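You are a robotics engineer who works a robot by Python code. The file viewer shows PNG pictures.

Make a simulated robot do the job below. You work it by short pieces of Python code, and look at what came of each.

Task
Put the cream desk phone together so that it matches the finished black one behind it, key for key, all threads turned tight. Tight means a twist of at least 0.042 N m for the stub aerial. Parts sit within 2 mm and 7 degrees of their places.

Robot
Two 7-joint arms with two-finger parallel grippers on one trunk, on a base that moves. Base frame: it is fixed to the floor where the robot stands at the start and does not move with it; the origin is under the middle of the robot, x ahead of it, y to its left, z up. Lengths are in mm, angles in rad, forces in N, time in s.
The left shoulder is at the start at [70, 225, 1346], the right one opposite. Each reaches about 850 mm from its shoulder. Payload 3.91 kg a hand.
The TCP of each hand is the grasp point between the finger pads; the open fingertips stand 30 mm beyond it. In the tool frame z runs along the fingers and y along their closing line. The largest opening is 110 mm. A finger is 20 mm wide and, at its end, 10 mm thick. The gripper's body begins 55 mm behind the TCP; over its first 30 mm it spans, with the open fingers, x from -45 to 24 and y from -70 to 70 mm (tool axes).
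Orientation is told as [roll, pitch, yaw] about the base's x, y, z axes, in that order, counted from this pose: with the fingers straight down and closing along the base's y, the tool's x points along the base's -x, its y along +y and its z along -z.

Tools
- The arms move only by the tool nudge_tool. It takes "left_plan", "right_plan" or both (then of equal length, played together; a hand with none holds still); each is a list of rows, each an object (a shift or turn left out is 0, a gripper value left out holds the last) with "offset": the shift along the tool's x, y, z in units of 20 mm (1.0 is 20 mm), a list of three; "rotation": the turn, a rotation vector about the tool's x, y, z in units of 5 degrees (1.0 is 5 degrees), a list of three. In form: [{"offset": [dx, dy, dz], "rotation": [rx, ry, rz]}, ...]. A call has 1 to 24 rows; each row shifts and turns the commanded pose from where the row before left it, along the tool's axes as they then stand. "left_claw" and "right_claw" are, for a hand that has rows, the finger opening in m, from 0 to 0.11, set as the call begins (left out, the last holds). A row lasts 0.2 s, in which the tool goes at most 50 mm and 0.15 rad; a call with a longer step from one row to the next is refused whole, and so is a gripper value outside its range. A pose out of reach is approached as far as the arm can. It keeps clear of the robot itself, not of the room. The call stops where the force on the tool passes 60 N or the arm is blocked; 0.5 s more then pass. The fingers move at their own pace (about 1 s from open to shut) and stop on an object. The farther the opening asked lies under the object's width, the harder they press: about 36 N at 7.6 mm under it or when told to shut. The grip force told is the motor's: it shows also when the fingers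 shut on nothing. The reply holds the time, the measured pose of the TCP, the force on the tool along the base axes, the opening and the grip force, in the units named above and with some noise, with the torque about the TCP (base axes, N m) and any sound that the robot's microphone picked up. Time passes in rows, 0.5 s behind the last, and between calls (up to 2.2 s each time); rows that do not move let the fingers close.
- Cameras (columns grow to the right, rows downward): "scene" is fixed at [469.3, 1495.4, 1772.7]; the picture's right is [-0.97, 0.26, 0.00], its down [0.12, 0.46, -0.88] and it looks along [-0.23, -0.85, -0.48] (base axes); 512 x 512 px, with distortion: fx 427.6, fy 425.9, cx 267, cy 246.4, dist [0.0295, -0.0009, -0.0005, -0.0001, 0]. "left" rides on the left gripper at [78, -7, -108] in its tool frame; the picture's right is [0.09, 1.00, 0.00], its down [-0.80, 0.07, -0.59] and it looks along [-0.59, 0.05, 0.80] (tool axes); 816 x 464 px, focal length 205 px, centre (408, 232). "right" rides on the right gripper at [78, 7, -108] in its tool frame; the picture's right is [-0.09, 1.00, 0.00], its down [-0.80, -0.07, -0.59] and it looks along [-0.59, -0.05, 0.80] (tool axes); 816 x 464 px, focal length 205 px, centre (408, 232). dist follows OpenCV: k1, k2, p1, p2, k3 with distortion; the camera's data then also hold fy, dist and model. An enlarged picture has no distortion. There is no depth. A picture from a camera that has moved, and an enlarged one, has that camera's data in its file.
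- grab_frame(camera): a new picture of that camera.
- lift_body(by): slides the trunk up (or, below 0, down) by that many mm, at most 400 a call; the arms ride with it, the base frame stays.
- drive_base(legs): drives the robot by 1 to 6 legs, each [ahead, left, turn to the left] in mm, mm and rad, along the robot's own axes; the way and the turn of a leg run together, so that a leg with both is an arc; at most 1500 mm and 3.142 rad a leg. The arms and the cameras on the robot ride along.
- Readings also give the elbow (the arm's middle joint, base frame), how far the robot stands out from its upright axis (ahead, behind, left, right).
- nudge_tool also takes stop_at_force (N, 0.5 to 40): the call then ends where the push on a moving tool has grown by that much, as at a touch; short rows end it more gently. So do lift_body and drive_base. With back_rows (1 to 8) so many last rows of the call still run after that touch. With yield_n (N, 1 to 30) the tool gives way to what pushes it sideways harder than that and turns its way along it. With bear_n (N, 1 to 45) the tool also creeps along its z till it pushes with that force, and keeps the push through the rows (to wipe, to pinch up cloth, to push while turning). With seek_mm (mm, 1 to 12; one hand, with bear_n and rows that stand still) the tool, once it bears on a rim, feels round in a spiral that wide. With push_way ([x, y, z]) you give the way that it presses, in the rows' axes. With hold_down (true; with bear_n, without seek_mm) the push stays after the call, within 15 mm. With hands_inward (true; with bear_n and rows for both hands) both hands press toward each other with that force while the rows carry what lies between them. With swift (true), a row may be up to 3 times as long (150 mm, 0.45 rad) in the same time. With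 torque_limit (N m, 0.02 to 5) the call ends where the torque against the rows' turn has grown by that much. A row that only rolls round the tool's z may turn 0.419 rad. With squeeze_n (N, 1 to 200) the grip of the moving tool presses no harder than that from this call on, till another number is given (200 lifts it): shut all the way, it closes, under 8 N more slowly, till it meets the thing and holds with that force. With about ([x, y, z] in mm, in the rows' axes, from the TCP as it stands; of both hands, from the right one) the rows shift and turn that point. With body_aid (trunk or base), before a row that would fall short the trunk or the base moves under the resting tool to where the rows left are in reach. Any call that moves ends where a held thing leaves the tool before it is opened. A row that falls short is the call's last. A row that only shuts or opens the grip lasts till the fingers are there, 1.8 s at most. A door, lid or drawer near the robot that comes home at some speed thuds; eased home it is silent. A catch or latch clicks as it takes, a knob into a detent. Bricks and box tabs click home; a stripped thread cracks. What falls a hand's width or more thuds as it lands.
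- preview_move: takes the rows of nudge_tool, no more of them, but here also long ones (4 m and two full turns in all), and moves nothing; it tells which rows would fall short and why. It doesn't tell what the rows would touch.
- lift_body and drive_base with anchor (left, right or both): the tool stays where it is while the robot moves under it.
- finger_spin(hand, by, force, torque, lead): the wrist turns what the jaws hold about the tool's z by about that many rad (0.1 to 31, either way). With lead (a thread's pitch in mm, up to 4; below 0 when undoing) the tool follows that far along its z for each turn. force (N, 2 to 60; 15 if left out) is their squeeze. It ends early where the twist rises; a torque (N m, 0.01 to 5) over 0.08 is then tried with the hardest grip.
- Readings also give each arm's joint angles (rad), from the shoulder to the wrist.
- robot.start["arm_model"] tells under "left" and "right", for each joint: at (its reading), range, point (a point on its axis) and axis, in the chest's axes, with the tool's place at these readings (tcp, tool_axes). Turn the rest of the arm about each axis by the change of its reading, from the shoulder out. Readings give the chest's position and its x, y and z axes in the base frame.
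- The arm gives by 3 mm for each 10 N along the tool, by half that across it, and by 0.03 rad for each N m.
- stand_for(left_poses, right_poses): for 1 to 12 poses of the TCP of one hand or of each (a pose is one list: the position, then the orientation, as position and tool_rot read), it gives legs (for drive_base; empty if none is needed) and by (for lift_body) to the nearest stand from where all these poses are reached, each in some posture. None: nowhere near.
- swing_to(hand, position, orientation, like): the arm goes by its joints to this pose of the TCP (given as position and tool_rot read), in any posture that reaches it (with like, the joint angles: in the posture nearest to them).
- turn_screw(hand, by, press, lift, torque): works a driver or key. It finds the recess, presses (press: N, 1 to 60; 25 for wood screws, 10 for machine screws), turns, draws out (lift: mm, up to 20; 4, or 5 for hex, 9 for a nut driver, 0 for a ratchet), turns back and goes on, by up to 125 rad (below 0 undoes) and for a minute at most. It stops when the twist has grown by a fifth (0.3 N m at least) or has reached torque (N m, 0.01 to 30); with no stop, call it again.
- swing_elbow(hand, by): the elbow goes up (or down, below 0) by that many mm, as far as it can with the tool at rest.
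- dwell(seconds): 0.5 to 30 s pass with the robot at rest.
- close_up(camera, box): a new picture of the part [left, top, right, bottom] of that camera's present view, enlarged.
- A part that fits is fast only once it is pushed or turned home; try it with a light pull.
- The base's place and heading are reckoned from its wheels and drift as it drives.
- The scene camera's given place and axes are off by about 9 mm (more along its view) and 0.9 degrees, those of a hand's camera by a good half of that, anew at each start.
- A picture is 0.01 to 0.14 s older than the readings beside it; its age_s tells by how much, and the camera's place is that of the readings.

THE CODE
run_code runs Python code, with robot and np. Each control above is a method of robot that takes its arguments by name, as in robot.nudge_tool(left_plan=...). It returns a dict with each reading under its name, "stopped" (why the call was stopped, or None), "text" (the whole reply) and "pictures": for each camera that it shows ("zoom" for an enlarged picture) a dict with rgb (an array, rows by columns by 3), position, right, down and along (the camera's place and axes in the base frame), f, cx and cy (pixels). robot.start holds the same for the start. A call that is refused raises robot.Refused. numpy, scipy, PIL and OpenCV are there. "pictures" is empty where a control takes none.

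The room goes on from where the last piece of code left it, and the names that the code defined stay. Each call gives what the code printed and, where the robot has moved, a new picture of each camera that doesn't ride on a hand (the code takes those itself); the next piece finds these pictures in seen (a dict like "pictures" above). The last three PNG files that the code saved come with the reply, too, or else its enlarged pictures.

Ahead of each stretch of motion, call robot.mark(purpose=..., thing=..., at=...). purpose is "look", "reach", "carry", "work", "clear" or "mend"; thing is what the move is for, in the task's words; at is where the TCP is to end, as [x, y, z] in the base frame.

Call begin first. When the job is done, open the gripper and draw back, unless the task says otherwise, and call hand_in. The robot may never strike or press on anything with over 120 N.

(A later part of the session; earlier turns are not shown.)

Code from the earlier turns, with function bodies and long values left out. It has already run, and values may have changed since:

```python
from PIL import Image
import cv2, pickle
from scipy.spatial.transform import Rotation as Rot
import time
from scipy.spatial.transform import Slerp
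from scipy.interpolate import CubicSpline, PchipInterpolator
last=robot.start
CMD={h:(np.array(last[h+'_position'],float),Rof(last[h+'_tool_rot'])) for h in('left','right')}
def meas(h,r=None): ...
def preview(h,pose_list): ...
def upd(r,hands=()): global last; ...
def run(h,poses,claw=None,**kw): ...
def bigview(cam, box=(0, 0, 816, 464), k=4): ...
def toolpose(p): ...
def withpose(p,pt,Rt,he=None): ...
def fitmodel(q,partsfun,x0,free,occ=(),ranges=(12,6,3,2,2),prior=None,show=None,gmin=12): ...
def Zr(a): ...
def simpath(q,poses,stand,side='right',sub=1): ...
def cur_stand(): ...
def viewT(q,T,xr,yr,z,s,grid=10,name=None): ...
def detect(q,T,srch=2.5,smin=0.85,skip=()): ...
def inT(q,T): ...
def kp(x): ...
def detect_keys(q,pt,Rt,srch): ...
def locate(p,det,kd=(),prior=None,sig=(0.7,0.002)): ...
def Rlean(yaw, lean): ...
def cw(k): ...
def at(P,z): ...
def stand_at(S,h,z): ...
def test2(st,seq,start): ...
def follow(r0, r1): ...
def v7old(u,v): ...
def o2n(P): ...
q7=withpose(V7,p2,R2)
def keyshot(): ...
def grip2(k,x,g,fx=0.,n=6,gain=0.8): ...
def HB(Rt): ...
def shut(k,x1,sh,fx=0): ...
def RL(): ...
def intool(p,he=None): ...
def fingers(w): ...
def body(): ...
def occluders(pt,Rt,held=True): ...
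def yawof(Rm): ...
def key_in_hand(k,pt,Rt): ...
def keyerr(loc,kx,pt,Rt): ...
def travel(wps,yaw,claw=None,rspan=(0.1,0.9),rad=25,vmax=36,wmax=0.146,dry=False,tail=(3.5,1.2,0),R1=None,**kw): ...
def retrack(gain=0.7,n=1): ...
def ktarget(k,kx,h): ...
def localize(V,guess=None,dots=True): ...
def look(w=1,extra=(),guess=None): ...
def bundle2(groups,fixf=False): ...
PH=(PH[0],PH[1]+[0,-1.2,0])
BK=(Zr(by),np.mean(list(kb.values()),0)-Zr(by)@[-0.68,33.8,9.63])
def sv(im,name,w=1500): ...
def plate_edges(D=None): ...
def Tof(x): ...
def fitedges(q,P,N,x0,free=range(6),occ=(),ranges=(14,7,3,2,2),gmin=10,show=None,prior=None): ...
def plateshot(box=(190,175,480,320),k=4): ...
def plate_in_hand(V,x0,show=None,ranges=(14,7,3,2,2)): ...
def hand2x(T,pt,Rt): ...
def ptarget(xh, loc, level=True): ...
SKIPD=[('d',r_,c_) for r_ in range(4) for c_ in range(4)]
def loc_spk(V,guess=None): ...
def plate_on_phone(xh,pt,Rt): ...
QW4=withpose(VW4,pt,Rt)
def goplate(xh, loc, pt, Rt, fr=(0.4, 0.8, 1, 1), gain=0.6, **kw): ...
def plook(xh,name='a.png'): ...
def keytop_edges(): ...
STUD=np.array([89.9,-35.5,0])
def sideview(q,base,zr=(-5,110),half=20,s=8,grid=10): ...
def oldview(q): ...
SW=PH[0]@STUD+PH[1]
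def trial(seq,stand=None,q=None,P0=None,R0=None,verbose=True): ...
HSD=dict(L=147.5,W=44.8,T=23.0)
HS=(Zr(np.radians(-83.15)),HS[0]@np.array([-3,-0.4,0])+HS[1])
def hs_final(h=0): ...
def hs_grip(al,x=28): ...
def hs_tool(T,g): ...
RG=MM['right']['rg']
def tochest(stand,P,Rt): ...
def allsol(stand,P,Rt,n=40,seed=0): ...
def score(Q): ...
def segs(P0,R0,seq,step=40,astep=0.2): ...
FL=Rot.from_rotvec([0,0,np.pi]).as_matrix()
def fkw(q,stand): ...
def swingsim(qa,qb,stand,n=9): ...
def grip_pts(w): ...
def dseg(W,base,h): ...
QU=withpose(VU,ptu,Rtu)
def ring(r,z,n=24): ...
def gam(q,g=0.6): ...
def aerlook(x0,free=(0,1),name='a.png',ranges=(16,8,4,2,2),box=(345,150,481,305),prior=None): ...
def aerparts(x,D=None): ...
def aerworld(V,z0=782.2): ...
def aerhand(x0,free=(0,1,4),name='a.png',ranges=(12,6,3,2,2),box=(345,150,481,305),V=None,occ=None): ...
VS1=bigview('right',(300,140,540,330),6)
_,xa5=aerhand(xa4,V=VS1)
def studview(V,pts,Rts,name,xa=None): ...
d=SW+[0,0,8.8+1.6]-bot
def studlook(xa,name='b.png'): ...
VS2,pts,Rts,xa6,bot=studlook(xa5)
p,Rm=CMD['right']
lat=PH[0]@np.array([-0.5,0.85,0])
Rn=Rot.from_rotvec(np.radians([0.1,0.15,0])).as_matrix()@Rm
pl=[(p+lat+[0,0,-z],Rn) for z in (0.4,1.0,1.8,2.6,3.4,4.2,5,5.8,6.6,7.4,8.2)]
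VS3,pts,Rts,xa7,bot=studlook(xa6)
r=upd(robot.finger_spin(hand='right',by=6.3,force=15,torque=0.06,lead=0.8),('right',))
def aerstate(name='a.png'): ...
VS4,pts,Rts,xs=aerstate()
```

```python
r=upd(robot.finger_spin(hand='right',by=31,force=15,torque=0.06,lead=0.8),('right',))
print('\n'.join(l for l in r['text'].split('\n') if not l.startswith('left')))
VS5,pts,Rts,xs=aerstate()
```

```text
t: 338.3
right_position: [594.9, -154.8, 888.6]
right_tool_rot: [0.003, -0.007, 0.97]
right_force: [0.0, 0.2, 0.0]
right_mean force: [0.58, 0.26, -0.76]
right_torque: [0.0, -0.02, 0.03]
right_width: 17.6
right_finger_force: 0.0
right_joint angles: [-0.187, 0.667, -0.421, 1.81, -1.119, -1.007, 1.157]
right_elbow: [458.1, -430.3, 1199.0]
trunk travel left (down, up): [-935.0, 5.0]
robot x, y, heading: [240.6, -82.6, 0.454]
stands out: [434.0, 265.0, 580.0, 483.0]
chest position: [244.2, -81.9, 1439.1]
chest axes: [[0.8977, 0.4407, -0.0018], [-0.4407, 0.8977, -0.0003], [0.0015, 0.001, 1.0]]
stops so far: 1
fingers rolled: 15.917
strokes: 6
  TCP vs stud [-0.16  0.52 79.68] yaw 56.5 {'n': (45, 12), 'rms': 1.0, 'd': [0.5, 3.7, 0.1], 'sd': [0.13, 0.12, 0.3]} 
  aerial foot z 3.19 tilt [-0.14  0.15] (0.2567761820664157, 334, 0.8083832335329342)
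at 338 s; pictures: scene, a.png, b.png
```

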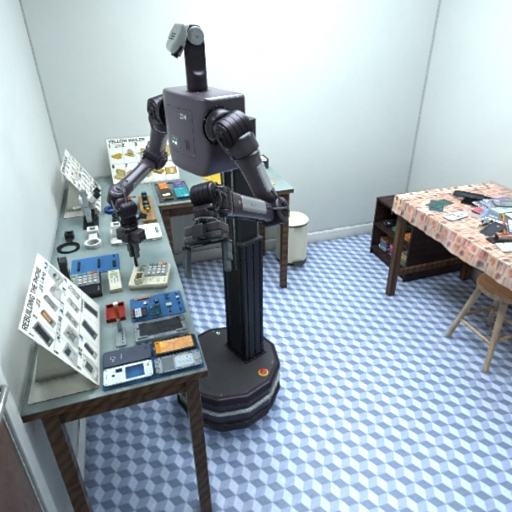

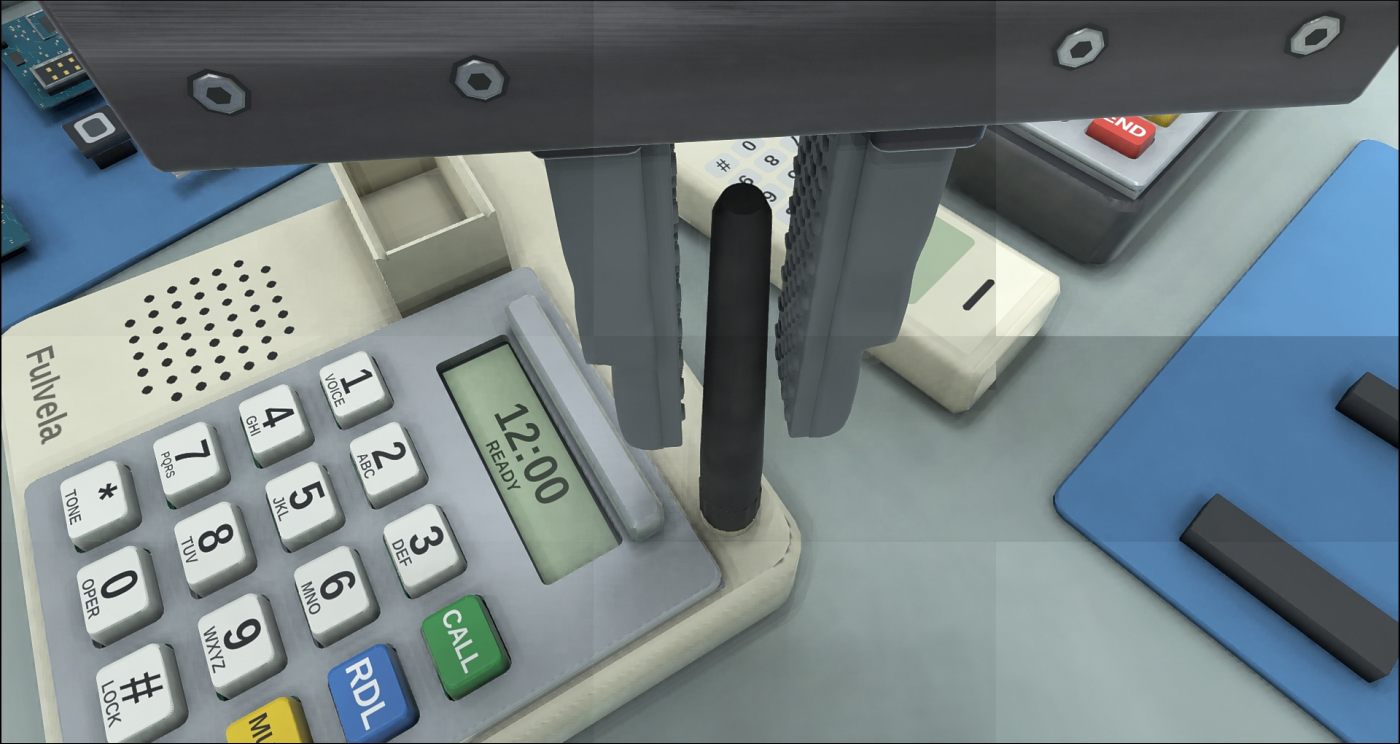

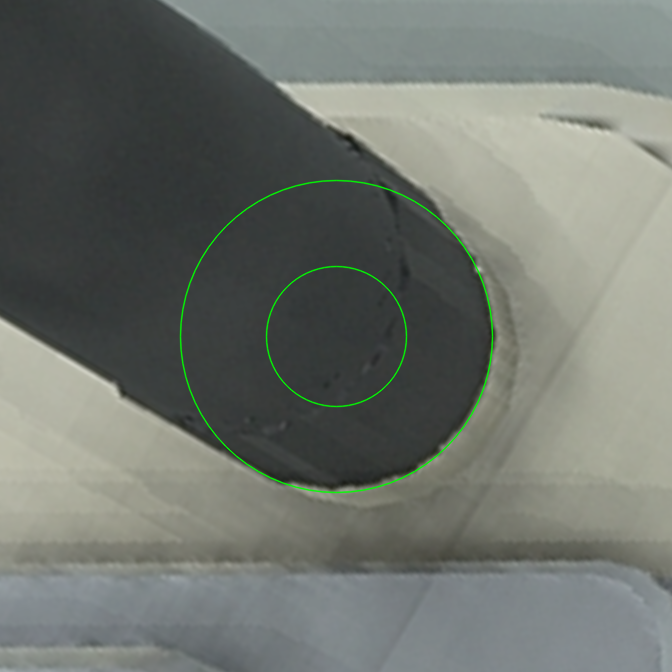

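```python
print({k:v for k,v in r.items() if k not in('pictures','text') and not k.startswith(('left_','right_','chest'))})
print(r['text'])
print(toolpose(VS5)[0],pts, yawof(toolpose(VS5)[1]),yawof(Rts))
```

```text
{'stopped': None, 't': 338.3, 'trunk travel left (down, up)': [-935.0, 5.0], 'robot x, y, heading': [240.6, -82.6, 0.454], 'stands out': [434.0, 265.0, 580.0, 483.0], 'stops so far': 1, 'fingers rolled': 15.917, 'strokes': 6}
t: 338.3
left_position: [359.9, 540.8, 1198.8]
left_tool_rot: [0.446, -0.657, 0.747]
left_force: [0.0, -0.3, 0.8]
left_mean force: [-0.1, 0.09, 0.11]
left_torque: [0.01, 0.01, 0.02]
left_width: 109.7
left_finger_force: 0.1
left_joint angles: [-0.346, 0.321, 0.524, 2.306, 0.154, -1.491, 0.009]
left_elbow: [87.5, 206.1, 1167.6]
right_position: [594.9, -154.8, 888.6]
right_tool_rot: [0.003, -0.007, 0.97]
right_force: [0.0, 0.2, 0.0]
right_mean force: [0.58, 0.26, -0.76]
right_torque: [0.0, -0.02, 0.03]
right_width: 17.6
right_finger_force: 0.0
right_joint angles: [-0.187, 0.667, -0.421, 1.81, -1.119, -1.007, 1.157]
right_elbow: [458.1, -430.3, 1199.0]
trunk travel left (down, up): [-935.0, 5.0]
robot x, y, heading: [240.6, -82.6, 0.454]
stands out: [434.0, 265.0, 580.0, 483.0]
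chest position: [244.2, -81.9, 1439.1]
chest axes: [[0.8977, 0.4407, -0.0018], [-0.4407, 0.8977, -0.0003], [0.0015, 0.001, 1.0]]
stops so far: 1
fingers rolled: 15.917
strokes: 6
[ 595.52 -153.68  889.26] [ 596.05 -150.02  889.32] 55.501392396244526 56.539020450189774
at 338 s; pictures: none, as the robot has not moved
```

```python
r=upd(robot.finger_spin(hand='right',by=6,force=12,torque=0.06,lead=0.8),('right',))
print('\n'.join(l for l in r['text'].split('\n') if not l.startswith('left_')))
print(r['stopped'])
V=bigview('right',(250,130,570,300),6); sv(gam(V,0.8)['rgb'][::-1,::-1],'a.png',1400); VS6=V
```

```text
t: 354.4
right_position: [594.3, -155.9, 888.2]
right_tool_rot: [-0.003, 0.01, -1.326]
right_force: [0.0, -0.1, 0.4]
right_mean force: [-0.64, -0.16, 0.32]
right_torque: [-0.01, 0.0, 0.02]
right_width: 17.5
right_finger_force: 0.0
right_joint angles: [-0.511, 0.066, 0.04, 1.883, -0.417, -1.354, 2.187]
right_elbow: [299.1, -327.7, 1166.7]
trunk travel left (down, up): [-935.0, 5.0]
robot x, y, heading: [240.6, -82.6, 0.454]
stands out: [434.0, 265.0, 581.0, 301.0]
chest position: [242.6, -79.6, 1440.5]
chest axes: [[0.8977, 0.4407, -0.0014], [-0.4407, 0.8977, -0.0007], [0.001, 0.0013, 1.0]]
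stops so far: 1
fingers rolled: 3.211
strokes: 3
stopped: the twist at the wrist rose to the torque asked for
the twist at the wrist rose to the torque asked for
at 354 s; pictures: scene, a.png
```

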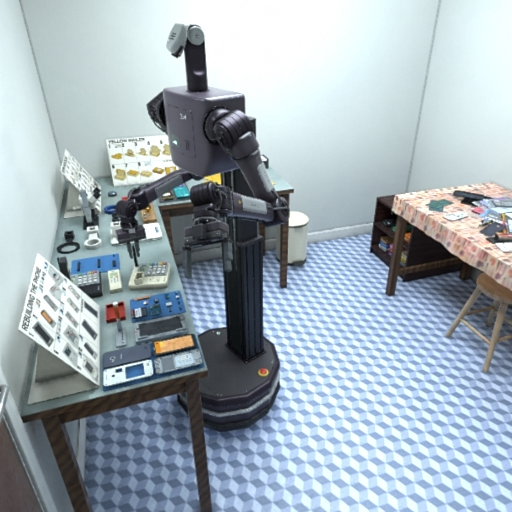

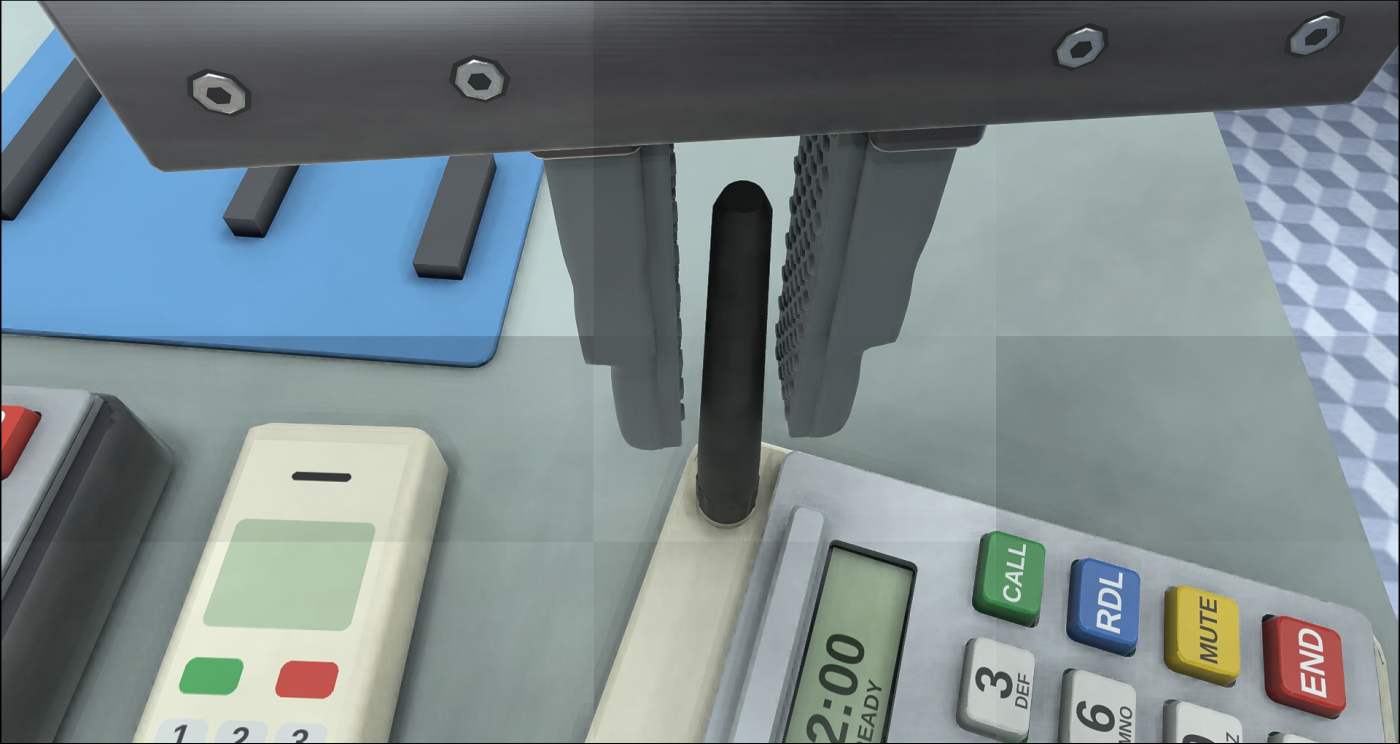

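```python
VS7=bigview('right',(190,0,600,300),5); sv(gam(VS7,0.9)['rgb'][::-1,::-1],'a.png',1500)
pt0,Rt0=toolpose(VS7); print(pt0,meas('right')[0])
pt0=(pt0+meas('right')[0]+toolpose(VS6)[0])/3
# guess: the hand is centred on the stud
guess=(np.r_[SW[:2],889],Zr(np.radians(1.5))@Rt0)
ptg,Rtg=guess; kd=detect_keys(withpose(VS7,ptg,Rtg),ptg,Rtg,5); print(len(kd))
ptg,Rtg,info=locate(VS7,[],kd,prior=guess,sig=(3,0.01)); print(ptg,yawof(Rtg),info)
for it in range(2):
    q=withpose(VS7,ptg,Rtg); det=detect(q,PH,skip=SKIPD,srch=2.0); kd=detect_keys(q,ptg,Rtg,2)
    ptg,Rtg,info=locate(VS7,det,kd,prior=(ptg,Zr(np.radians(yawof(Rtg)-yawof(Rt0)))@Rt0),sig=(3,0.004)); print(ptg,yawof(Rtg),info)
dyaw_=np.radians(yawof(Rt0)-yawof(Rtg)); M_=Zr(dyaw_)
PH1=PH; PHn=(M_@PH[0],np.r_[(M_@(PH[1]-ptg)+pt0)[:2],PH[1][2]]); print('phone now',PHn[1],np.degrees(np.arctan2(PHn[0][1,0],PHn[0][0,0])),'was',PH[1])
QS7=withpose(VS7,np.r_[pt0[:2],ptg[2]],M_@Rtg)
ims=[viewT(v,HS,(-85,85),(-35,35),0,6,10) for v in (QS7,QU,QW4)]
Image.fromarray(np.hstack(ims)).save('b.png')
```

```text
[ 595.94 -156.48  889.26] [ 594.3 -155.9  888.2]
16
[ 596.52 -149.74  888.25] -74.65018329105084 {'n': (0, 16), 'rms': 2.1, 'd': [0.4, 0.8, -0.8], 'sd': [0.29, 0.45, 0.5]}
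[ 596.57 -150.08  887.66] -74.66890898352304 {'n': (4, 16), 'rms': 2.0, 'd': [0.1, -0.3, -0.6], 'sd': [0.23, 0.32, 0.36]}
[ 596.58 -150.18  887.47] -74.68379061820544 {'n': (3, 16), 'rms': 2.0, 'd': [0.0, -0.1, -0.2], 'sd': [0.24, 0.3, 0.38]}
phone now [ 511.5  -107.88  809.64] -8.75599300088585 was [ 511.63 -103.65  809.64]
at 354 s; pictures: a.png, b.png
```

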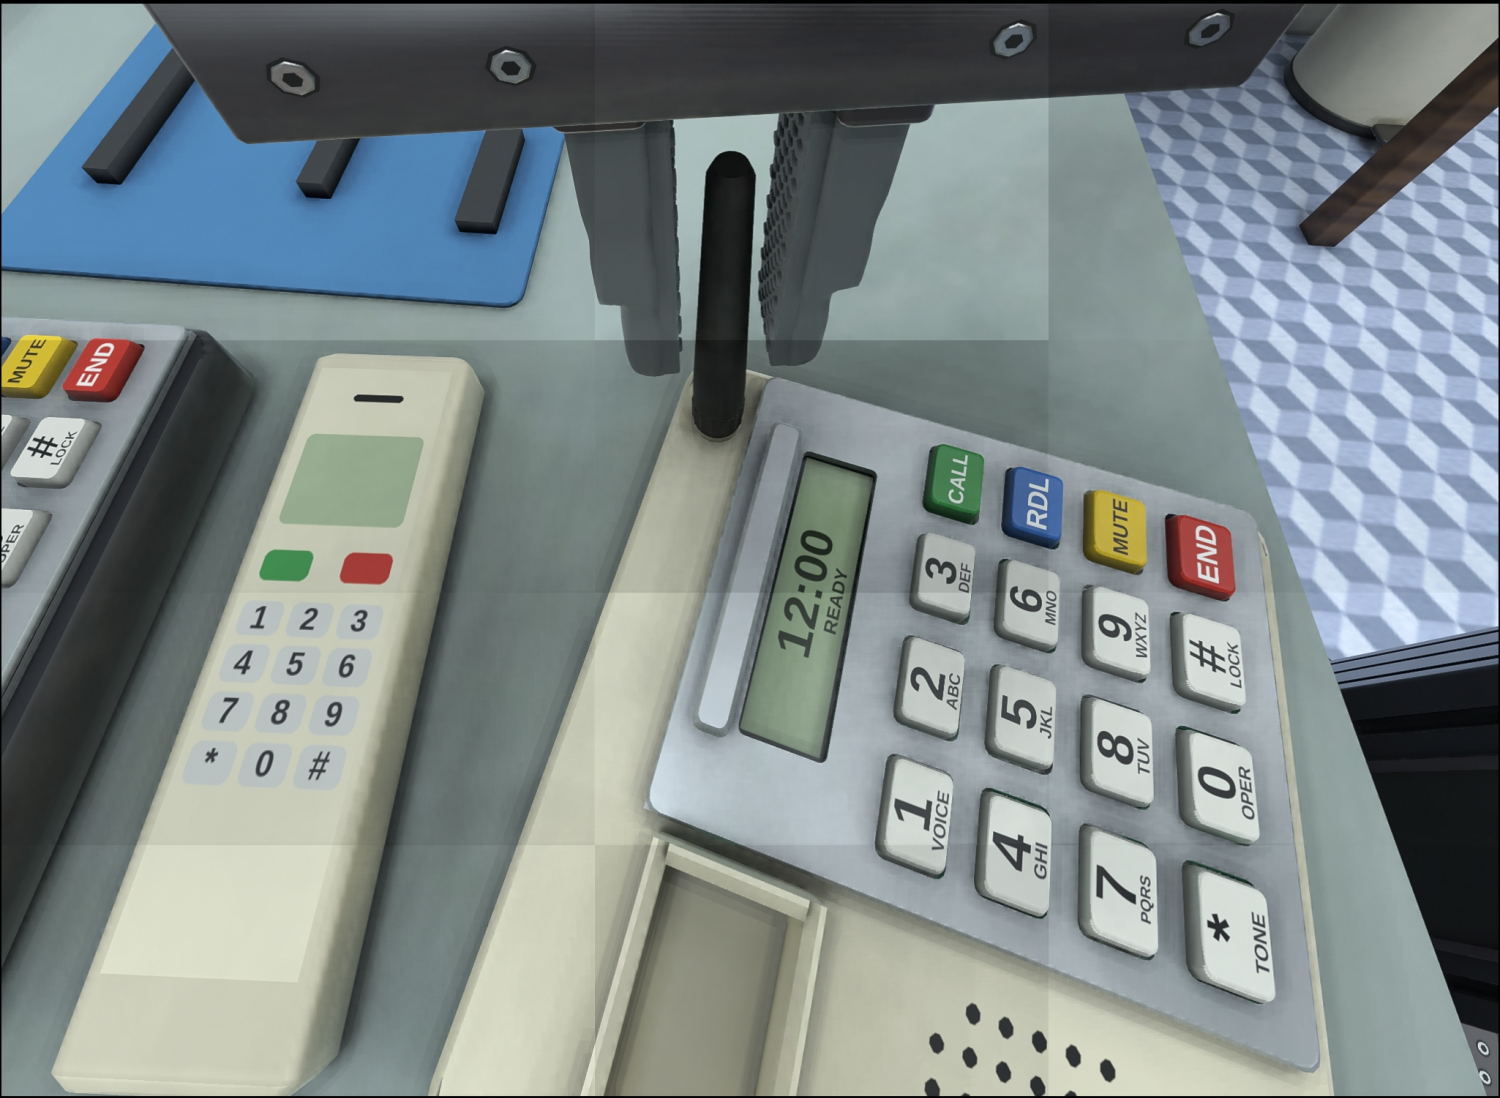

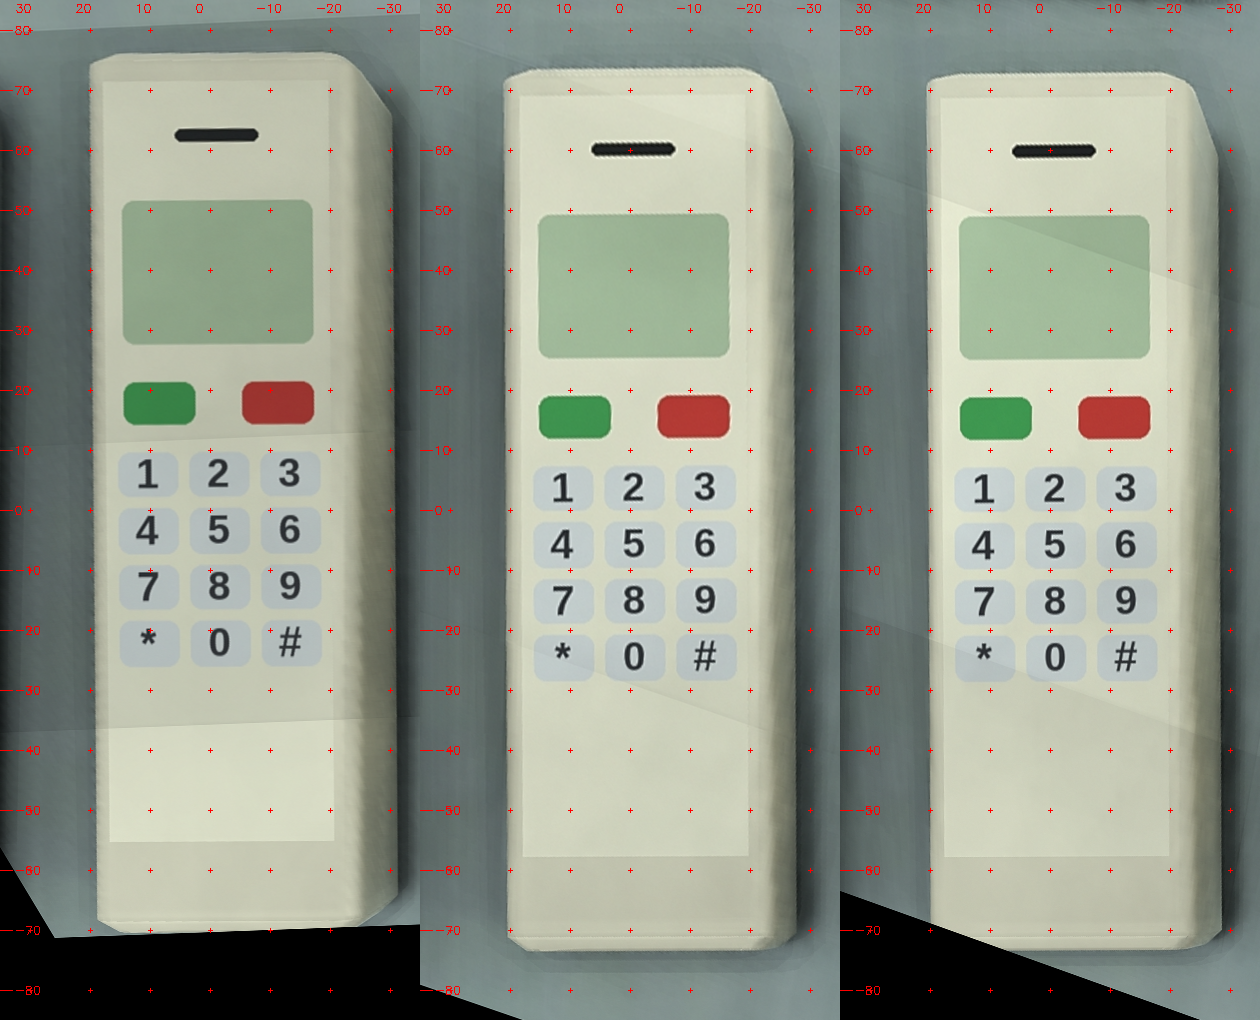

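```python
PH=(PHn[0],PHn[1]+[0,1.2,0]); SW=PH[0]@STUD+PH[1]
HS=(HS[0]@Zr(np.radians(0.2)),HS[0]@np.array([0.8,-0.7,0])+HS[1]); HSD.update(W=45.4,T=23.4,L=147.4)
def hs_edges():
    P=[];N=[]
    def add(cx,cy,a,b,r,na,nb):
        for t in np.linspace(-1,1,na) if na>1 else ([0] if na else []):
            for s in(-1,1): P.append([cx+t*(a-r),cy+s*b,0]);N.append([0,s,0])
        for t in np.linspace(-1,1,nb):
            for s in(-1,1): P.append([cx+s*a,cy+t*(b-r),0]);N.append([s,0,0])
    add(37.25,0,11.95,15.9,2.8,14,14); add(15.45,9.85,3.55,5.95,2.3,3,5); add(15.45,-9.85,3.55,5.95,2.3,3,5); add(60.1,0,1.1,7,1.5,0,8)
    for r_ in range(4):
        for c_ in range(3): add(3.55-9.42*r_,11.8*(1-c_),3.75,5.0,2.6,2,3)
    return np.array(P,float),np.array(N,float)
xHS=np.r_[HS[1],np.arctan2(HS[0][1,0],HS[0][0,0]),0,0]
for v in (QU,QW4,QS7,q7):
    xr=fitedges(v,*hs_edges(),xHS,free=(0,1,2,3),ranges=(16,8,4,2,2),gmin=7); print(xr[0][:3],np.degrees(xr[0][3]),xr[1:])
def box_d(W,T,lo,hi):
    L_=(W-T[1])@T[0]; return np.linalg.norm(np.maximum(0,np.maximum(np.array(lo)-L_,L_-np.array(hi))),axis=-1).min()
I0=(np.eye(3),np.zeros(3))
def hand_pts(w):
    P=list(grip_pts(w)); P+=[[37*np.cos(a),37*np.sin(a),z_] for a in np.arange(8)*np.pi/4 for z_ in(-100,-140,-180,-220)]
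    P+=[[x_,y_,z_] for x_ in(-24,-12,12,24) for y_ in(-70,70) for z_ in(-55,-65,-75,-85)]+[[x_,12,-100] for x_ in(40,55,70)]
    return np.array(P,float)
HSP=np.array([[x_,y_,z_] for x_ in np.linspace(-73.7,73.7,9) for y_ in(-22.7,22.7) for z_ in(0,-23.4)])
def clear(W):
    return dict(table=W[:,2].min()-780.5,foam=box_d(W,I0,(680,-280,780),(712,-212,791)),aer=dseg(W,SW,102)-6.5,phone=box_d(W,PH,(-50,-52,-30),(101,105,0)),plate=box_d(W,PH,(-45,-50,0),(80,49,15)),
                cradle=box_d(W,PH,(44.5,51.5,0),(75.3,104.5,26)),black=box_d(W,BK,(-51,-53,-30),(101,105,0)),bkeys=box_d(W,BK,(-45,-50,0),(80,49,15)),bhs=box_d(W,BK,(44,51,0),(76,105,150)),baer=box_d(W,BK,(83,-42,0),(97,-28,103)))
def clearmin(poses,pts):
    out={}
    for p_,R_ in poses:
        for k,v in clear(pts@R_.T+p_).items(): out[k]=min(out.get(k,1e9),v)
    return {k:round(float(v)) for k,v in out.items()}
def grip_of(al,x=28,gap=4):
    g=hs_grip(al,x); return g[0]+[0,0,gap-2],g[1]@FL
for al in (42,45,48):
    g=grip_of(al); pg,Rg=hs_tool(HS,g); print(al,pg,clearmin([(pg,Rg)],hand_pts(56)))
```

```text
[682.57 -87.31 804.52] -82.90406247483917 (0.14158121023554288, 224, 1.0)
[682.58 -87.28 804.09] -82.88351260945852 (0.18569319935033157, 224, 1.0)
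[682.07 -89.71 804.45] -82.69179864084727 (0.2136882742896288, 224, 0.9866071428571429)
[683.26 -86.51 805.24] -82.91936918279885 (0.3840538097977396, 191, 0.9633507853403142)
42 [ 686.09 -115.73  813.99] {'table': 4, 'foam': 29, 'aer': 19, 'phone': 28, 'plate': 44, 'cradle': 58, 'black': 11, 'bkeys': 17, 'bhs': 105, 'baer': 113}
45 [ 686.09 -115.73  813.28] {'table': 4, 'foam': 21, 'aer': 19, 'phone': 28, 'plate': 43, 'cradle': 57, 'black': 11, 'bkeys': 15, 'bhs': 107, 'baer': 113}
48 [ 686.09 -115.73  812.51] {'table': 4, 'foam': 13, 'aer': 19, 'phone': 28, 'plate': 43, 'cradle': 57, 'black': 11, 'bkeys': 13, 'bhs': 109, 'baer': 113}
at 354 s; pictures: none, as the robot has not moved
```

```python
def kpath(keys,vmax=34,wmax=0.145,ease=True):
    # keys: rows of x,y,z,yaw,lean; a smooth curve through them, cut into rows
    K_=np.array(keys,float); d=np.maximum(np.linalg.norm(np.diff(K_[:,:3],axis=0),axis=1)/vmax,np.radians(np.linalg.norm(np.diff(K_[:,3:],axis=0),axis=1))/wmax)
    s=np.r_[0,np.cumsum(d)]; f=PchipInterpolator(s,K_); u=np.linspace(0,s[-1],400); X=f(u)
    dt=np.maximum(np.linalg.norm(np.diff(X[:,:3],axis=0),axis=1)/vmax,np.radians(np.linalg.norm(np.diff(X[:,3:],axis=0),axis=1))/wmax); tt=np.r_[0,np.cumsum(dt)]; T=tt[-1]
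    n=int(np.ceil(T+1.4)); w=np.ones(max(n,4)); w[0]=0.5; w[-1]=0.25; w[-2]=0.65
    while T*w.max()/w.sum()>1: w=np.insert(w,len(w)//2,1.0)
    Y=f(np.interp(np.cumsum(w)/w.sum()*T,tt,u)); return [(y[:3],Rlean(y[3],y[4])) for y in Y]
al=45; g=grip_of(al); pg,Rg=hs_tool(HS,g); pf,Rf_=hs_tool(hs_final(),g); yg=np.degrees(np.arctan2(HS[0][1,0],HS[0][0,0]))+180; yf=np.degrees(np.arctan2(PH[0][1,0],PH[0][0,0]))+180
print(np.abs(Rlean(yg,al)-Rg).max(),np.abs(Rlean(yf,al-90)-Rf_).max(),yg,yf,pg,pf)
st_=cur_stand(); qn=np.array(last['right_joint angles']); p0,R0=meas('right'); y0=yawof(R0)
pre=pg-Rg[:,2]*25+[0,0,16]
def rep(Q): 
    mg=np.minimum(Q[:,:7]-RG[:,0],RG[:,1]-Q[:,:7]); return 'score %.2f mg %.2f j%d end %s'%(score(Q),mg.min(),mg.min(0).argmin()+1,Q[-1,:7])
APP={}
for nm,keys in dict(
  a=[[*p0,y0,0],[p0[0],p0[1],955,y0+45,0],[650,-158,962,30,12],[688,-150,925,88,38],[*pre,yg,al]],
  b=[[*p0,y0,0],[p0[0],p0[1],955,y0+25,0],[660,-165,960,0,5],[690,-155,915,75,30],[*pre,yg,al]],
  c=[[*p0,y0,0],[p0[0],p0[1],955,y0+25,0],[650,-158,965,0,25],[688,-150,935,80,42],[*pre,yg,al]]).items():
    pl=kpath(keys); Q=simpath(qn,pl,st_); APP[nm]=(pl,Q); print(nm,len(pl),rep(Q),clearmin(pl[7:],hand_pts(56)))
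    Q2=simpath(Q[-1,:7],segs(pre,Rg,[(pg,Rg)]),st_)
    for k2 in ([[*pg,yg,al],[pg[0],pg[1],pg[2]+50,yg,al],[660,-85,935,yg+20,15],[600,-45,962,yf-15,-30],[pf[0],pf[1],pf[2]+40,yf,al-90]],
               [[*pg,yg,al],[pg[0],pg[1],pg[2]+50,yg,al],[665,-90,940,yg+3,-5],[610,-45,962,yf-40,-40],[pf[0],pf[1],pf[2]+40,yf,al-90]],
               [[*pg,yg,al],[pg[0],pg[1],pg[2]+50,yg,al],[665,-70,935,yg+45,30],[600,-35,962,yf-3,-20],[pf[0],pf[1],pf[2]+40,yf,al-90]]):
        pl2=kpath(k2); Q3=simpath(Q2[-1,:7],pl2+segs(pl2[-1][0],Rf_,[(pf,Rf_)]),st_); print('    ',len(pl2),rep(Q3),'over',Q3[len(pl2)-1,:7])
```

```text
2.3592239273284576e-16 2.220446049250313e-16 97.05 171.24400699911416 [ 686.09 -115.73  813.28] [562.33 -35.59 911.34]
a 25 score 0.12 mg 0.28 j2 end [-0.03  0.58 -0.21  1.12 -1.06 -0.   -0.24] {'table': 38, 'foam': 55, 'aer': 21, 'phone': 37, 'plate': 54, 'cradle': 68, 'black': 14, 'bkeys': 17, 'bhs': 115, 'baer': 113}
     18 score -1.00 mg 0.00 j2 end [ 1.13 -0.35 -2.57  1.52 -1.47 -0.69  1.4 ] over [ 1.29 -0.4  -2.57  1.69 -1.47 -0.56  1.51]
     21 score -1.00 mg 0.00 j2 end [ 1.13 -0.35 -2.57  1.52 -1.47 -0.69  1.4 ] over [ 1.29 -0.4  -2.57  1.69 -1.47 -0.56  1.51]
     19 score -1.00 mg 0.00 j2 end [ 1.13 -0.35 -2.57  1.52 -1.47 -0.69  1.4 ] over [ 1.29 -0.4  -2.57  1.69 -1.47 -0.56  1.51]
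b 24 score 0.13 mg 0.29 j2 end [-0.04  0.57 -0.19  1.12 -1.07 -0.02 -0.25] {'table': 38, 'foam': 55, 'aer': 20, 'phone': 37, 'plate': 54, 'cradle': 68, 'black': 14, 'bkeys': 16, 'bhs': 115, 'baer': 113}
     18 score -1.00 mg 0.00 j2 end [ 1.13 -0.35 -2.57  1.52 -1.47 -0.69  1.4 ] over [ 1.29 -0.4  -2.57  1.69 -1.47 -0.56  1.51]
     21 score -1.00 mg 0.00 j2 end [ 1.13 -0.35 -2.57  1.52 -1.47 -0.69  1.4 ] over [ 1.29 -0.4  -2.57  1.69 -1.47 -0.56  1.51]
     19 score -1.00 mg 0.00 j2 end [ 1.13 -0.35 -2.57  1.52 -1.47 -0.69  1.4 ] over [ 1.29 -0.4  -2.57  1.69 -1.47 -0.56  1.51]
c 25 score 0.15 mg 0.31 j2 end [ 0.36  0.95 -1.24  1.27 -0.39  0.39  0.37] {'table': 38, 'foam': 55, 'aer': 21, 'phone': 37, 'plate': 54, 'cradle': 68, 'black': 14, 'bkeys': 17, 'bhs': 115, 'baer': 113}
     18 score -1.00 mg 0.00 j2 end [ 1.13 -0.35 -2.57  1.52 -1.47 -0.69  1.4 ] over [ 1.29 -0.4  -2.57  1.69 -1.47 -0.56  1.51]
     21 score -1.00 mg 0.00 j2 end [ 1.13 -0.35 -2.57  1.52 -1.47 -0.69  1.4 ] over [ 1.29 -0.4  -2.57  1.69 -1.47 -0.56  1.51]
     19 score -1.00 mg 0.00 j2 end [ 1.13 -0.35 -2.57  1.52 -1.47 -0.69  1.4 ] over [ 1.29 -0.4  -2.57  1.69 -1.47 -0.56  1.51]
at 354 s; pictures: none, as the robot has not moved
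```

```python
pl,Q=APP['a']; Q2=simpath(Q[-1,:7],segs(pre,Rg,[(pg,Rg)]),st_); qg=Q2[-1,:7]; print(qg)
k2=[[*pg,yg,al],[pg[0],pg[1],pg[2]+50,yg,al],[660,-85,935,yg+20,15],[600,-45,962,yf-15,-30],[pf[0],pf[1],pf[2]+40,yf,al-90]]
pl2=kpath(k2); print(simpath(qg,pl2,st_)[:,[0,1,2,3,4,5,6,8,9,10]])
pl2=segs(pg,Rg,[(pg+[0,0,100],Rg),(pf+[0,0,45],Rf_),(pf,Rf_)],30,0.14); Q3=simpath(qg,pl2,st_); print(Q3[:,[0,1,2,3,4,5,6,8,9,10]]); print(rep(Q3))
```

```text
[ 0.06  0.51 -0.29  0.94 -1.01  0.02 -0.33]
[[   0.01    0.53   -0.25    1.04   -1.02   -0.01   -0.28   89.41 -370.98 -259.16]
 [  -0.06    0.57   -0.19    1.22   -1.06   -0.05   -0.18   71.34 -382.04 -253.55]
 [  -0.08    0.61   -0.18    1.39   -1.1    -0.17   -0.07   65.84 -392.28 -246.89]
 [  -0.05    0.64   -0.23    1.49   -1.16   -0.32    0.02   74.3  -397.52 -243.05]
 [   0.01    0.65   -0.29    1.56   -1.22   -0.45    0.09   87.72 -398.7  -241.34]
 [   0.08    0.64   -0.37    1.61   -1.3    -0.58    0.16  103.65 -396.08 -241.26]
 [   0.15    0.62   -0.45    1.64   -1.38   -0.71    0.22  120.38 -390.01 -242.34]
 [   0.22    0.59   -0.54    1.66   -1.47   -0.83    0.29  137.54 -381.82 -243.39]
 [   0.4     0.65   -0.82    1.69   -1.47   -0.82    0.43  174.45 -392.11 -221.84]
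 [   0.61    0.66   -1.14    1.72   -1.47   -0.8     0.57  216.05 -391.92 -196.31]
 [   0.84    0.61   -1.45    1.74   -1.47   -0.78    0.71  258.4  -378.41 -168.72]
 [   1.03    0.51   -1.74    1.75   -1.47   -0.75    0.85  297.29 -350.64 -141.15]
 [   1.17    0.36   -1.97    1.76   -1.47   -0.71    1.    328.38 -309.4  -116.24]
 [   1.28    0.17   -2.17    1.77   -1.47   -0.67    1.14  348.17 -256.79  -95.87]
 [   1.33   -0.04   -2.34    1.76   -1.47   -0.63    1.28  353.31 -195.91  -82.52]
 [   1.34   -0.27   -2.5     1.73   -1.47   -0.57    1.42  341.14 -131.62  -78.65]
 [   1.31   -0.4    -2.57    1.71   -1.47   -0.55    1.5   325.36  -96.59  -84.03]
 [   1.29   -0.4    -2.57    1.69   -1.47   -0.56    1.51  322.08  -94.9   -91.19]]
[[  -0.01    0.54   -0.24    1.09   -1.03   -0.02   -0.25   84.1  -374.04 -257.82]
 [  -0.06    0.57   -0.19    1.22   -1.06   -0.05   -0.18   70.99 -382.28 -253.41]
 [  -0.1     0.6    -0.15    1.33   -1.09   -0.07   -0.1    60.57 -389.71 -248.58]
 [  -0.14    0.63   -0.11    1.44   -1.12   -0.09   -0.03   52.34 -396.56 -243.53]
 [  -0.16    0.64   -0.14    1.54   -1.08   -0.21   -0.05   46.98 -400.37 -240.41]
 [  -0.18    0.66   -0.18    1.63   -1.04   -0.33   -0.08   43.96 -403.67 -237.68]
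 [  -0.18    0.67   -0.23    1.72   -1.01   -0.46   -0.11   42.98 -406.14 -235.69]
 [  -0.18    0.68   -0.29    1.79   -0.97   -0.59   -0.15   43.71 -407.47 -234.72]
 [  -0.17    0.69   -0.36    1.85   -0.92   -0.73   -0.2    45.71 -407.58 -234.81]
 [  -0.15    0.69   -0.44    1.9    -0.86   -0.87   -0.27   48.8  -406.93 -235.56]
 [  -0.12    0.7    -0.54    1.94   -0.77   -1.01   -0.36   53.89 -407.07 -235.76]
 [  -0.07    0.72   -0.69    1.97   -0.63   -1.14   -0.47   64.9  -410.42 -233.39]
 [   0.04    0.75   -0.9     1.99   -0.45   -1.25   -0.56   87.74 -416.34 -227.44]
 [   0.21    0.77   -1.17    1.99   -0.3    -1.36   -0.62  122.48 -418.25 -219.66]
 [   0.4     0.74   -1.43    1.98   -0.23   -1.47   -0.62  159.6  -410.57 -213.59]
 [   0.53    0.68   -1.61    1.95   -0.23   -1.58   -0.59  189.36 -394.73 -211.82]
 [   0.6     0.6    -1.72    1.92   -0.26   -1.69   -0.58  210.01 -374.95 -213.93]
 [   0.64    0.52   -1.8     1.88   -0.3    -1.79   -0.57  223.72 -353.91 -218.19]
 [   0.65    0.48   -1.85    1.8    -0.29   -1.75   -0.53  227.57 -344.88 -220.61]
 [   0.65    0.45   -1.89    1.72   -0.29   -1.7    -0.5   230.75 -334.76 -223.63]]
score 0.03 mg 0.21 j6 end [ 0.65  0.45 -1.89  1.72 -0.29 -1.7  -0.5 ]
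at 354 s; pictures: none, as the robot has not moved
```

```python
def carrypath(pg,Rg,pe,Re,prm,vmax=30,wmax=0.13,N=200):
    # cubic curve that leaves straight up and arrives straight down; the turn runs over a part of it
    h0,h1,dx,dy,a,b,rx,ry,rz=prm; u=np.linspace(0,1,N)[:,None]
    B0,B1,B2,B3=pg,pg+[0,0,h0],pe+[0,0,h1],pe
    P=(1-u)**3*B0+3*u*(1-u)**2*B1+3*u*u*(1-u)*B2+u**3*B3+(16*u*u*(1-u)**2)*np.array([dx,dy,0])
    f=np.clip((u[:,0]-a)/(b-a),0,1); f=0.5*f+0.5*f*f*(3-2*f); rv=Rot.from_matrix(Re@Rg.T).as_rotvec()
    Rs=Rot.from_rotvec((4*f*(1-f))[:,None]*np.array([rx,ry,rz]))*Rot.from_rotvec(f[:,None]*rv)*Rot.from_matrix(Rg)
    dt=np.maximum(np.linalg.norm(np.diff(P,axis=0),axis=1)/vmax,(Rs[1:]*Rs[:-1].inv()).magnitude()/wmax); tt=np.r_[0,np.cumsum(dt)]; T=tt[-1]
    w=np.ones(int(np.ceil(T+1.5))); w[0]=0.4; w[-1]=0.2; w[-2]=0.6
    while T*w.max()/w.sum()>1: w=np.insert(w,len(w)//2,1.0)
    ui=np.interp(np.cumsum(w)/w.sum()*T,tt,u[:,0]); ui[-1]=1; S_=Slerp(u[:,0],Rs)
    return [(np.array([np.interp(x_,u[:,0],P[:,k]) for k in range(3)]),S_(x_).as_matrix()) for x_ in ui]
def hs_pts(g): return (HSP-g[0])@g[1]
rng=np.random.default_rng(1); out=[]; t0=time.time()
for al_,gx in ((45,28),(47,24)):
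  g=grip_of(al_,gx); pg,Rg=hs_tool(HS,g); pf,Rf_=hs_tool(hs_final(),g); qg_=simpath(qg,[(pg,Rg)],st_)[-1,:7]; best=[]
  for i in range(70):
    prm=[rng.uniform(130,200),rng.uniform(30,70),rng.uniform(-20,20),rng.uniform(-20,20),rng.uniform(0.1,0.25),rng.uniform(0.8,0.95),*rng.uniform(-0.25,0.25,3)]
    pl2=carrypath(pg,Rg,pf+[0,0,36],Rf_,prm); Q3=simpath(qg_,pl2+segs(pl2[-1][0],Rf_,[(pf,Rf_),(pf-Rf_[:,2]*50+[0,0,-10],Rf_)]),st_); s_=score(Q3)
    best.append((s_,prm,len(pl2),Q3[len(pl2)-1,:7]))
  best.sort(key=lambda b:-b[0])
  for b in best[:5]:
    pl2=carrypath(pg,Rg,pf+[0,0,36],Rf_,b[1]); print(al_,'%.2f'%b[0],np.array(b[1]),b[2],b[3],'\n      hand',clearmin(pl2,hand_pts(45)),'\n      handset',clearmin(pl2[3:],hs_pts(g)))
  out.append(best)
print(time.time()-t0)
```

```text
45 0.19 [138.93  38.9    2.48  -4.49   0.22   0.89   0.18   0.12   0.05] 21 [ 0.72  0.49 -1.96  1.85  0.01 -1.77 -0.75] 
      hand {'table': 16, 'foam': 32, 'aer': 11, 'phone': 33, 'plate': 47, 'cradle': 57, 'black': 17, 'bkeys': 22, 'bhs': 107, 'baer': 114} 
      handset {'table': 65, 'foam': 104, 'aer': 44, 'phone': 36, 'plate': 22, 'cradle': 10, 'black': 78, 'bkeys': 70, 'bhs': 143, 'baer': 177}
45 0.19 [187.5   43.48   7.57 -11.27   0.15   0.86  -0.13  -0.23   0.14] 20 [ 0.73  0.49 -1.97  1.85  0.04 -1.77 -0.77] 
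      hand {'table': 16, 'foam': 33, 'aer': 17, 'phone': 33, 'plate': 48, 'cradle': 59, 'black': 16, 'bkeys': 22, 'bhs': 107, 'baer': 114} 
      handset {'table': 65, 'foam': 97, 'aer': 57, 'phone': 36, 'plate': 22, 'cradle': 10, 'black': 69, 'bkeys': 62, 'bhs': 132, 'baer': 164}
45 0.19 [143.39  33.26  14.21  14.45   0.23   0.87  -0.11  -0.25   0.07] 21 [ 0.73  0.49 -1.98  1.85  0.05 -1.77 -0.78] 
      hand {'table': 16, 'foam': 32, 'aer': 14, 'phone': 33, 'plate': 47, 'cradle': 58, 'black': 16, 'bkeys': 22, 'bhs': 100, 'baer': 114} 
      handset {'table': 65, 'foam': 105, 'aer': 59, 'phone': 36, 'plate': 22, 'cradle': 10, 'black': 68, 'bkeys': 60, 'bhs': 131, 'baer': 166}
45 0.19 [137.92  48.64 -16.32   5.27   0.19   0.8    0.15   0.14   0.21] 21 [ 0.74  0.48 -2.    1.85  0.11 -1.77 -0.81] 
      hand {'table': 16, 'foam': 33, 'aer': 6, 'phone': 32, 'plate': 47, 'cradle': 52, 'black': 17, 'bkeys': 23, 'bhs': 107, 'baer': 114} 
      handset {'table': 65, 'foam': 104, 'aer': 41, 'phone': 36, 'plate': 22, 'cradle': 10, 'black': 77, 'bkeys': 70, 'bhs': 151, 'baer': 181}
45 0.19 [197.67  48.32  13.5  -17.77   0.16   0.88   0.06  -0.12  -0.05] 21 [ 0.75  0.47 -2.03  1.85  0.16 -1.77 -0.84] 
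      hand {'table': 16, 'foam': 32, 'aer': 18, 'phone': 33, 'plate': 48, 'cradle': 60, 'black': 16, 'bkeys': 22, 'bhs': 107, 'baer': 113} 
      handset {'table': 65, 'foam': 101, 'aer': 58, 'phone': 36, 'plate': 22, 'cradle': 10, 'black': 74, 'bkeys': 66, 'bhs': 130, 'baer': 165}
47 0.23 [163.12  53.57  15.52   0.11   0.11   0.94   0.23  -0.01  -0.22] 20 [ 0.7   0.51 -1.94  1.85  0.04 -1.73 -0.79] 
      hand {'table': 16, 'foam': 27, 'aer': 15, 'phone': 32, 'plate': 45, 'cradle': 57, 'black': 16, 'bkeys': 21, 'bhs': 105, 'baer': 114} 
      handset {'table': 65, 'foam': 107, 'aer': 55, 'phone': 36, 'plate': 22, 'cradle': 10, 'black': 74, 'bkeys': 67, 'bhs': 128, 'baer': 165}
47 0.23 [185.47  30.86 -18.44   0.51   0.19   0.89   0.19   0.2    0.24] 22 [ 0.71  0.5  -1.96  1.85  0.08 -1.74 -0.82] 
      hand {'table': 16, 'foam': 27, 'aer': 10, 'phone': 32, 'plate': 45, 'cradle': 55, 'black': 17, 'bkeys': 21, 'bhs': 106, 'baer': 114} 
      handset {'table': 65, 'foam': 106, 'aer': 39, 'phone': 36, 'plate': 22, 'cradle': 10, 'black': 80, 'bkeys': 72, 'bhs': 146, 'baer': 180}
47 0.22 [157.54  60.16   5.66   2.39   0.2    0.85   0.18  -0.05  -0.18] 21 [ 0.72  0.5  -1.97  1.85  0.12 -1.74 -0.85] 
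      hand {'table': 16, 'foam': 27, 'aer': 14, 'phone': 32, 'plate': 45, 'cradle': 56, 'black': 17, 'bkeys': 21, 'bhs': 106, 'baer': 114} 
      handset {'table': 65, 'foam': 109, 'aer': 48, 'phone': 36, 'plate': 22, 'cradle': 10, 'black': 79, 'bkeys': 71, 'bhs': 136, 'baer': 173}
47 0.22 [153.35  48.74  19.75   8.01   0.11   0.94   0.06  -0.15  -0.08] 19 [ 0.73  0.49 -2.    1.85  0.19 -1.74 -0.89] 
      hand {'table': 16, 'foam': 28, 'aer': 16, 'phone': 32, 'plate': 46, 'cradle': 57, 'black': 16, 'bkeys': 21, 'bhs': 101, 'baer': 113} 
      handset {'table': 65, 'foam': 102, 'aer': 65, 'phone': 36, 'plate': 22, 'cradle': 10, 'black': 62, 'bkeys': 57, 'bhs': 125, 'baer': 158}
47 0.22 [187.82  55.43   3.19  11.63   0.24   0.94   0.15  -0.03   0.13] 22 [ 0.77  0.47 -2.08  1.84  0.38 -1.74 -1.01] 
      hand {'table': 16, 'foam': 27, 'aer': 15, 'phone': 32, 'plate': 45, 'cradle': 56, 'black': 16, 'bkeys': 21, 'bhs': 105, 'baer': 114} 
      handset {'table': 65, 'foam': 108, 'aer': 51, 'phone': 36, 'plate': 22, 'cradle': 10, 'black': 76, 'bkeys': 68, 'bhs': 134, 'baer': 172}
5.42736554145813
at 354 s; pictures: none, as the robot has not moved
```

```python
al=46; g=grip_of(al,26); pg,Rg=hs_tool(HS,g); pf,Rf_=hs_tool(hs_final(),g); pre=pg-Rg[:,2]*18+[0,0,18]
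p0,R0=CMD['right']; y0=yawof(R0)
pl=kpath([[*p0,y0,0],[p0[0],p0[1],955,y0+30,0],[660,-165,960,5,6],[691,-152,915,78,32],[*pre,yg,al]],wmax=0.148); print(len(pl))
pl=[(p_,R_) for p_,R_ in pl]; Q=simpath(np.array(last['right_joint angles']),pl,cur_stand()); print(rep(Q),clearmin(pl[1:],hand_pts(56)))
PRM=[190,45,13,-10,0.16,0.88,0.06,-0.15,-0.03]
pl2=carrypath(pg,Rg,pf+[0,0,36],Rf_,PRM); Q3=simpath(Q[-1,:7],[(pg,Rg)]+pl2+[(pf,Rf_)],cur_stand()); print(rep(Q3))
allp=pl[2::3]+[pl[-1],(pg,Rg)]+pl2[1::2]+[pl2[-1],(pf,Rf_),(pf-Rf_[:,2]*50+[0,0,-10],Rf_)]; print(len(allp)); t=preview('right',allp)['text']; print(t[:300])
t2=preview('right',pl)['text']; print(t2[:200])
assert len(pl)<=24 and 'every row' in t2 and 'every row' in t and score(Q)>0.05
robot.mark(purpose='reach',thing='cream handset',at=pg.round(1).tolist())
r=run('right',pl,56); print(r['right_joint angles'],Q[-1,:7])
VH1=bigview('right',(270,130,560,310),5); sv(gam(VH1,0.9)['rgb'][::-1,::-1],'b.png',1400)
```

```text
24
score 0.13 mg 0.29 j5 end [-0.02  0.55 -0.19  1.09 -1.07 -0.01 -0.27] {'table': 35, 'foam': 49, 'aer': 19, 'phone': 35, 'plate': 52, 'cradle': 63, 'black': 12, 'bkeys': 16, 'bhs': 113, 'baer': 113}
score 0.24 mg 0.24 j6 end [ 0.73  0.41 -2.11  1.71  0.4  -1.69 -0.99]
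23
every row is in reach
every row is in reach
right pos [ 687.3 -127.7  844.2] err [-0.13 -1.1   0.66] rot err [ 7.79 -4.59  0.38] F [-0.1, 0.2, 0.3] w 55.4 gf 0.0 stop None t 359.6
[-0.047, 0.553, -0.176, 1.119, -1.061, -0.005, -0.269] [-0.02  0.55 -0.19  1.09 -1.07 -0.01 -0.27]
at 360 s; pictures: scene, b.png
```

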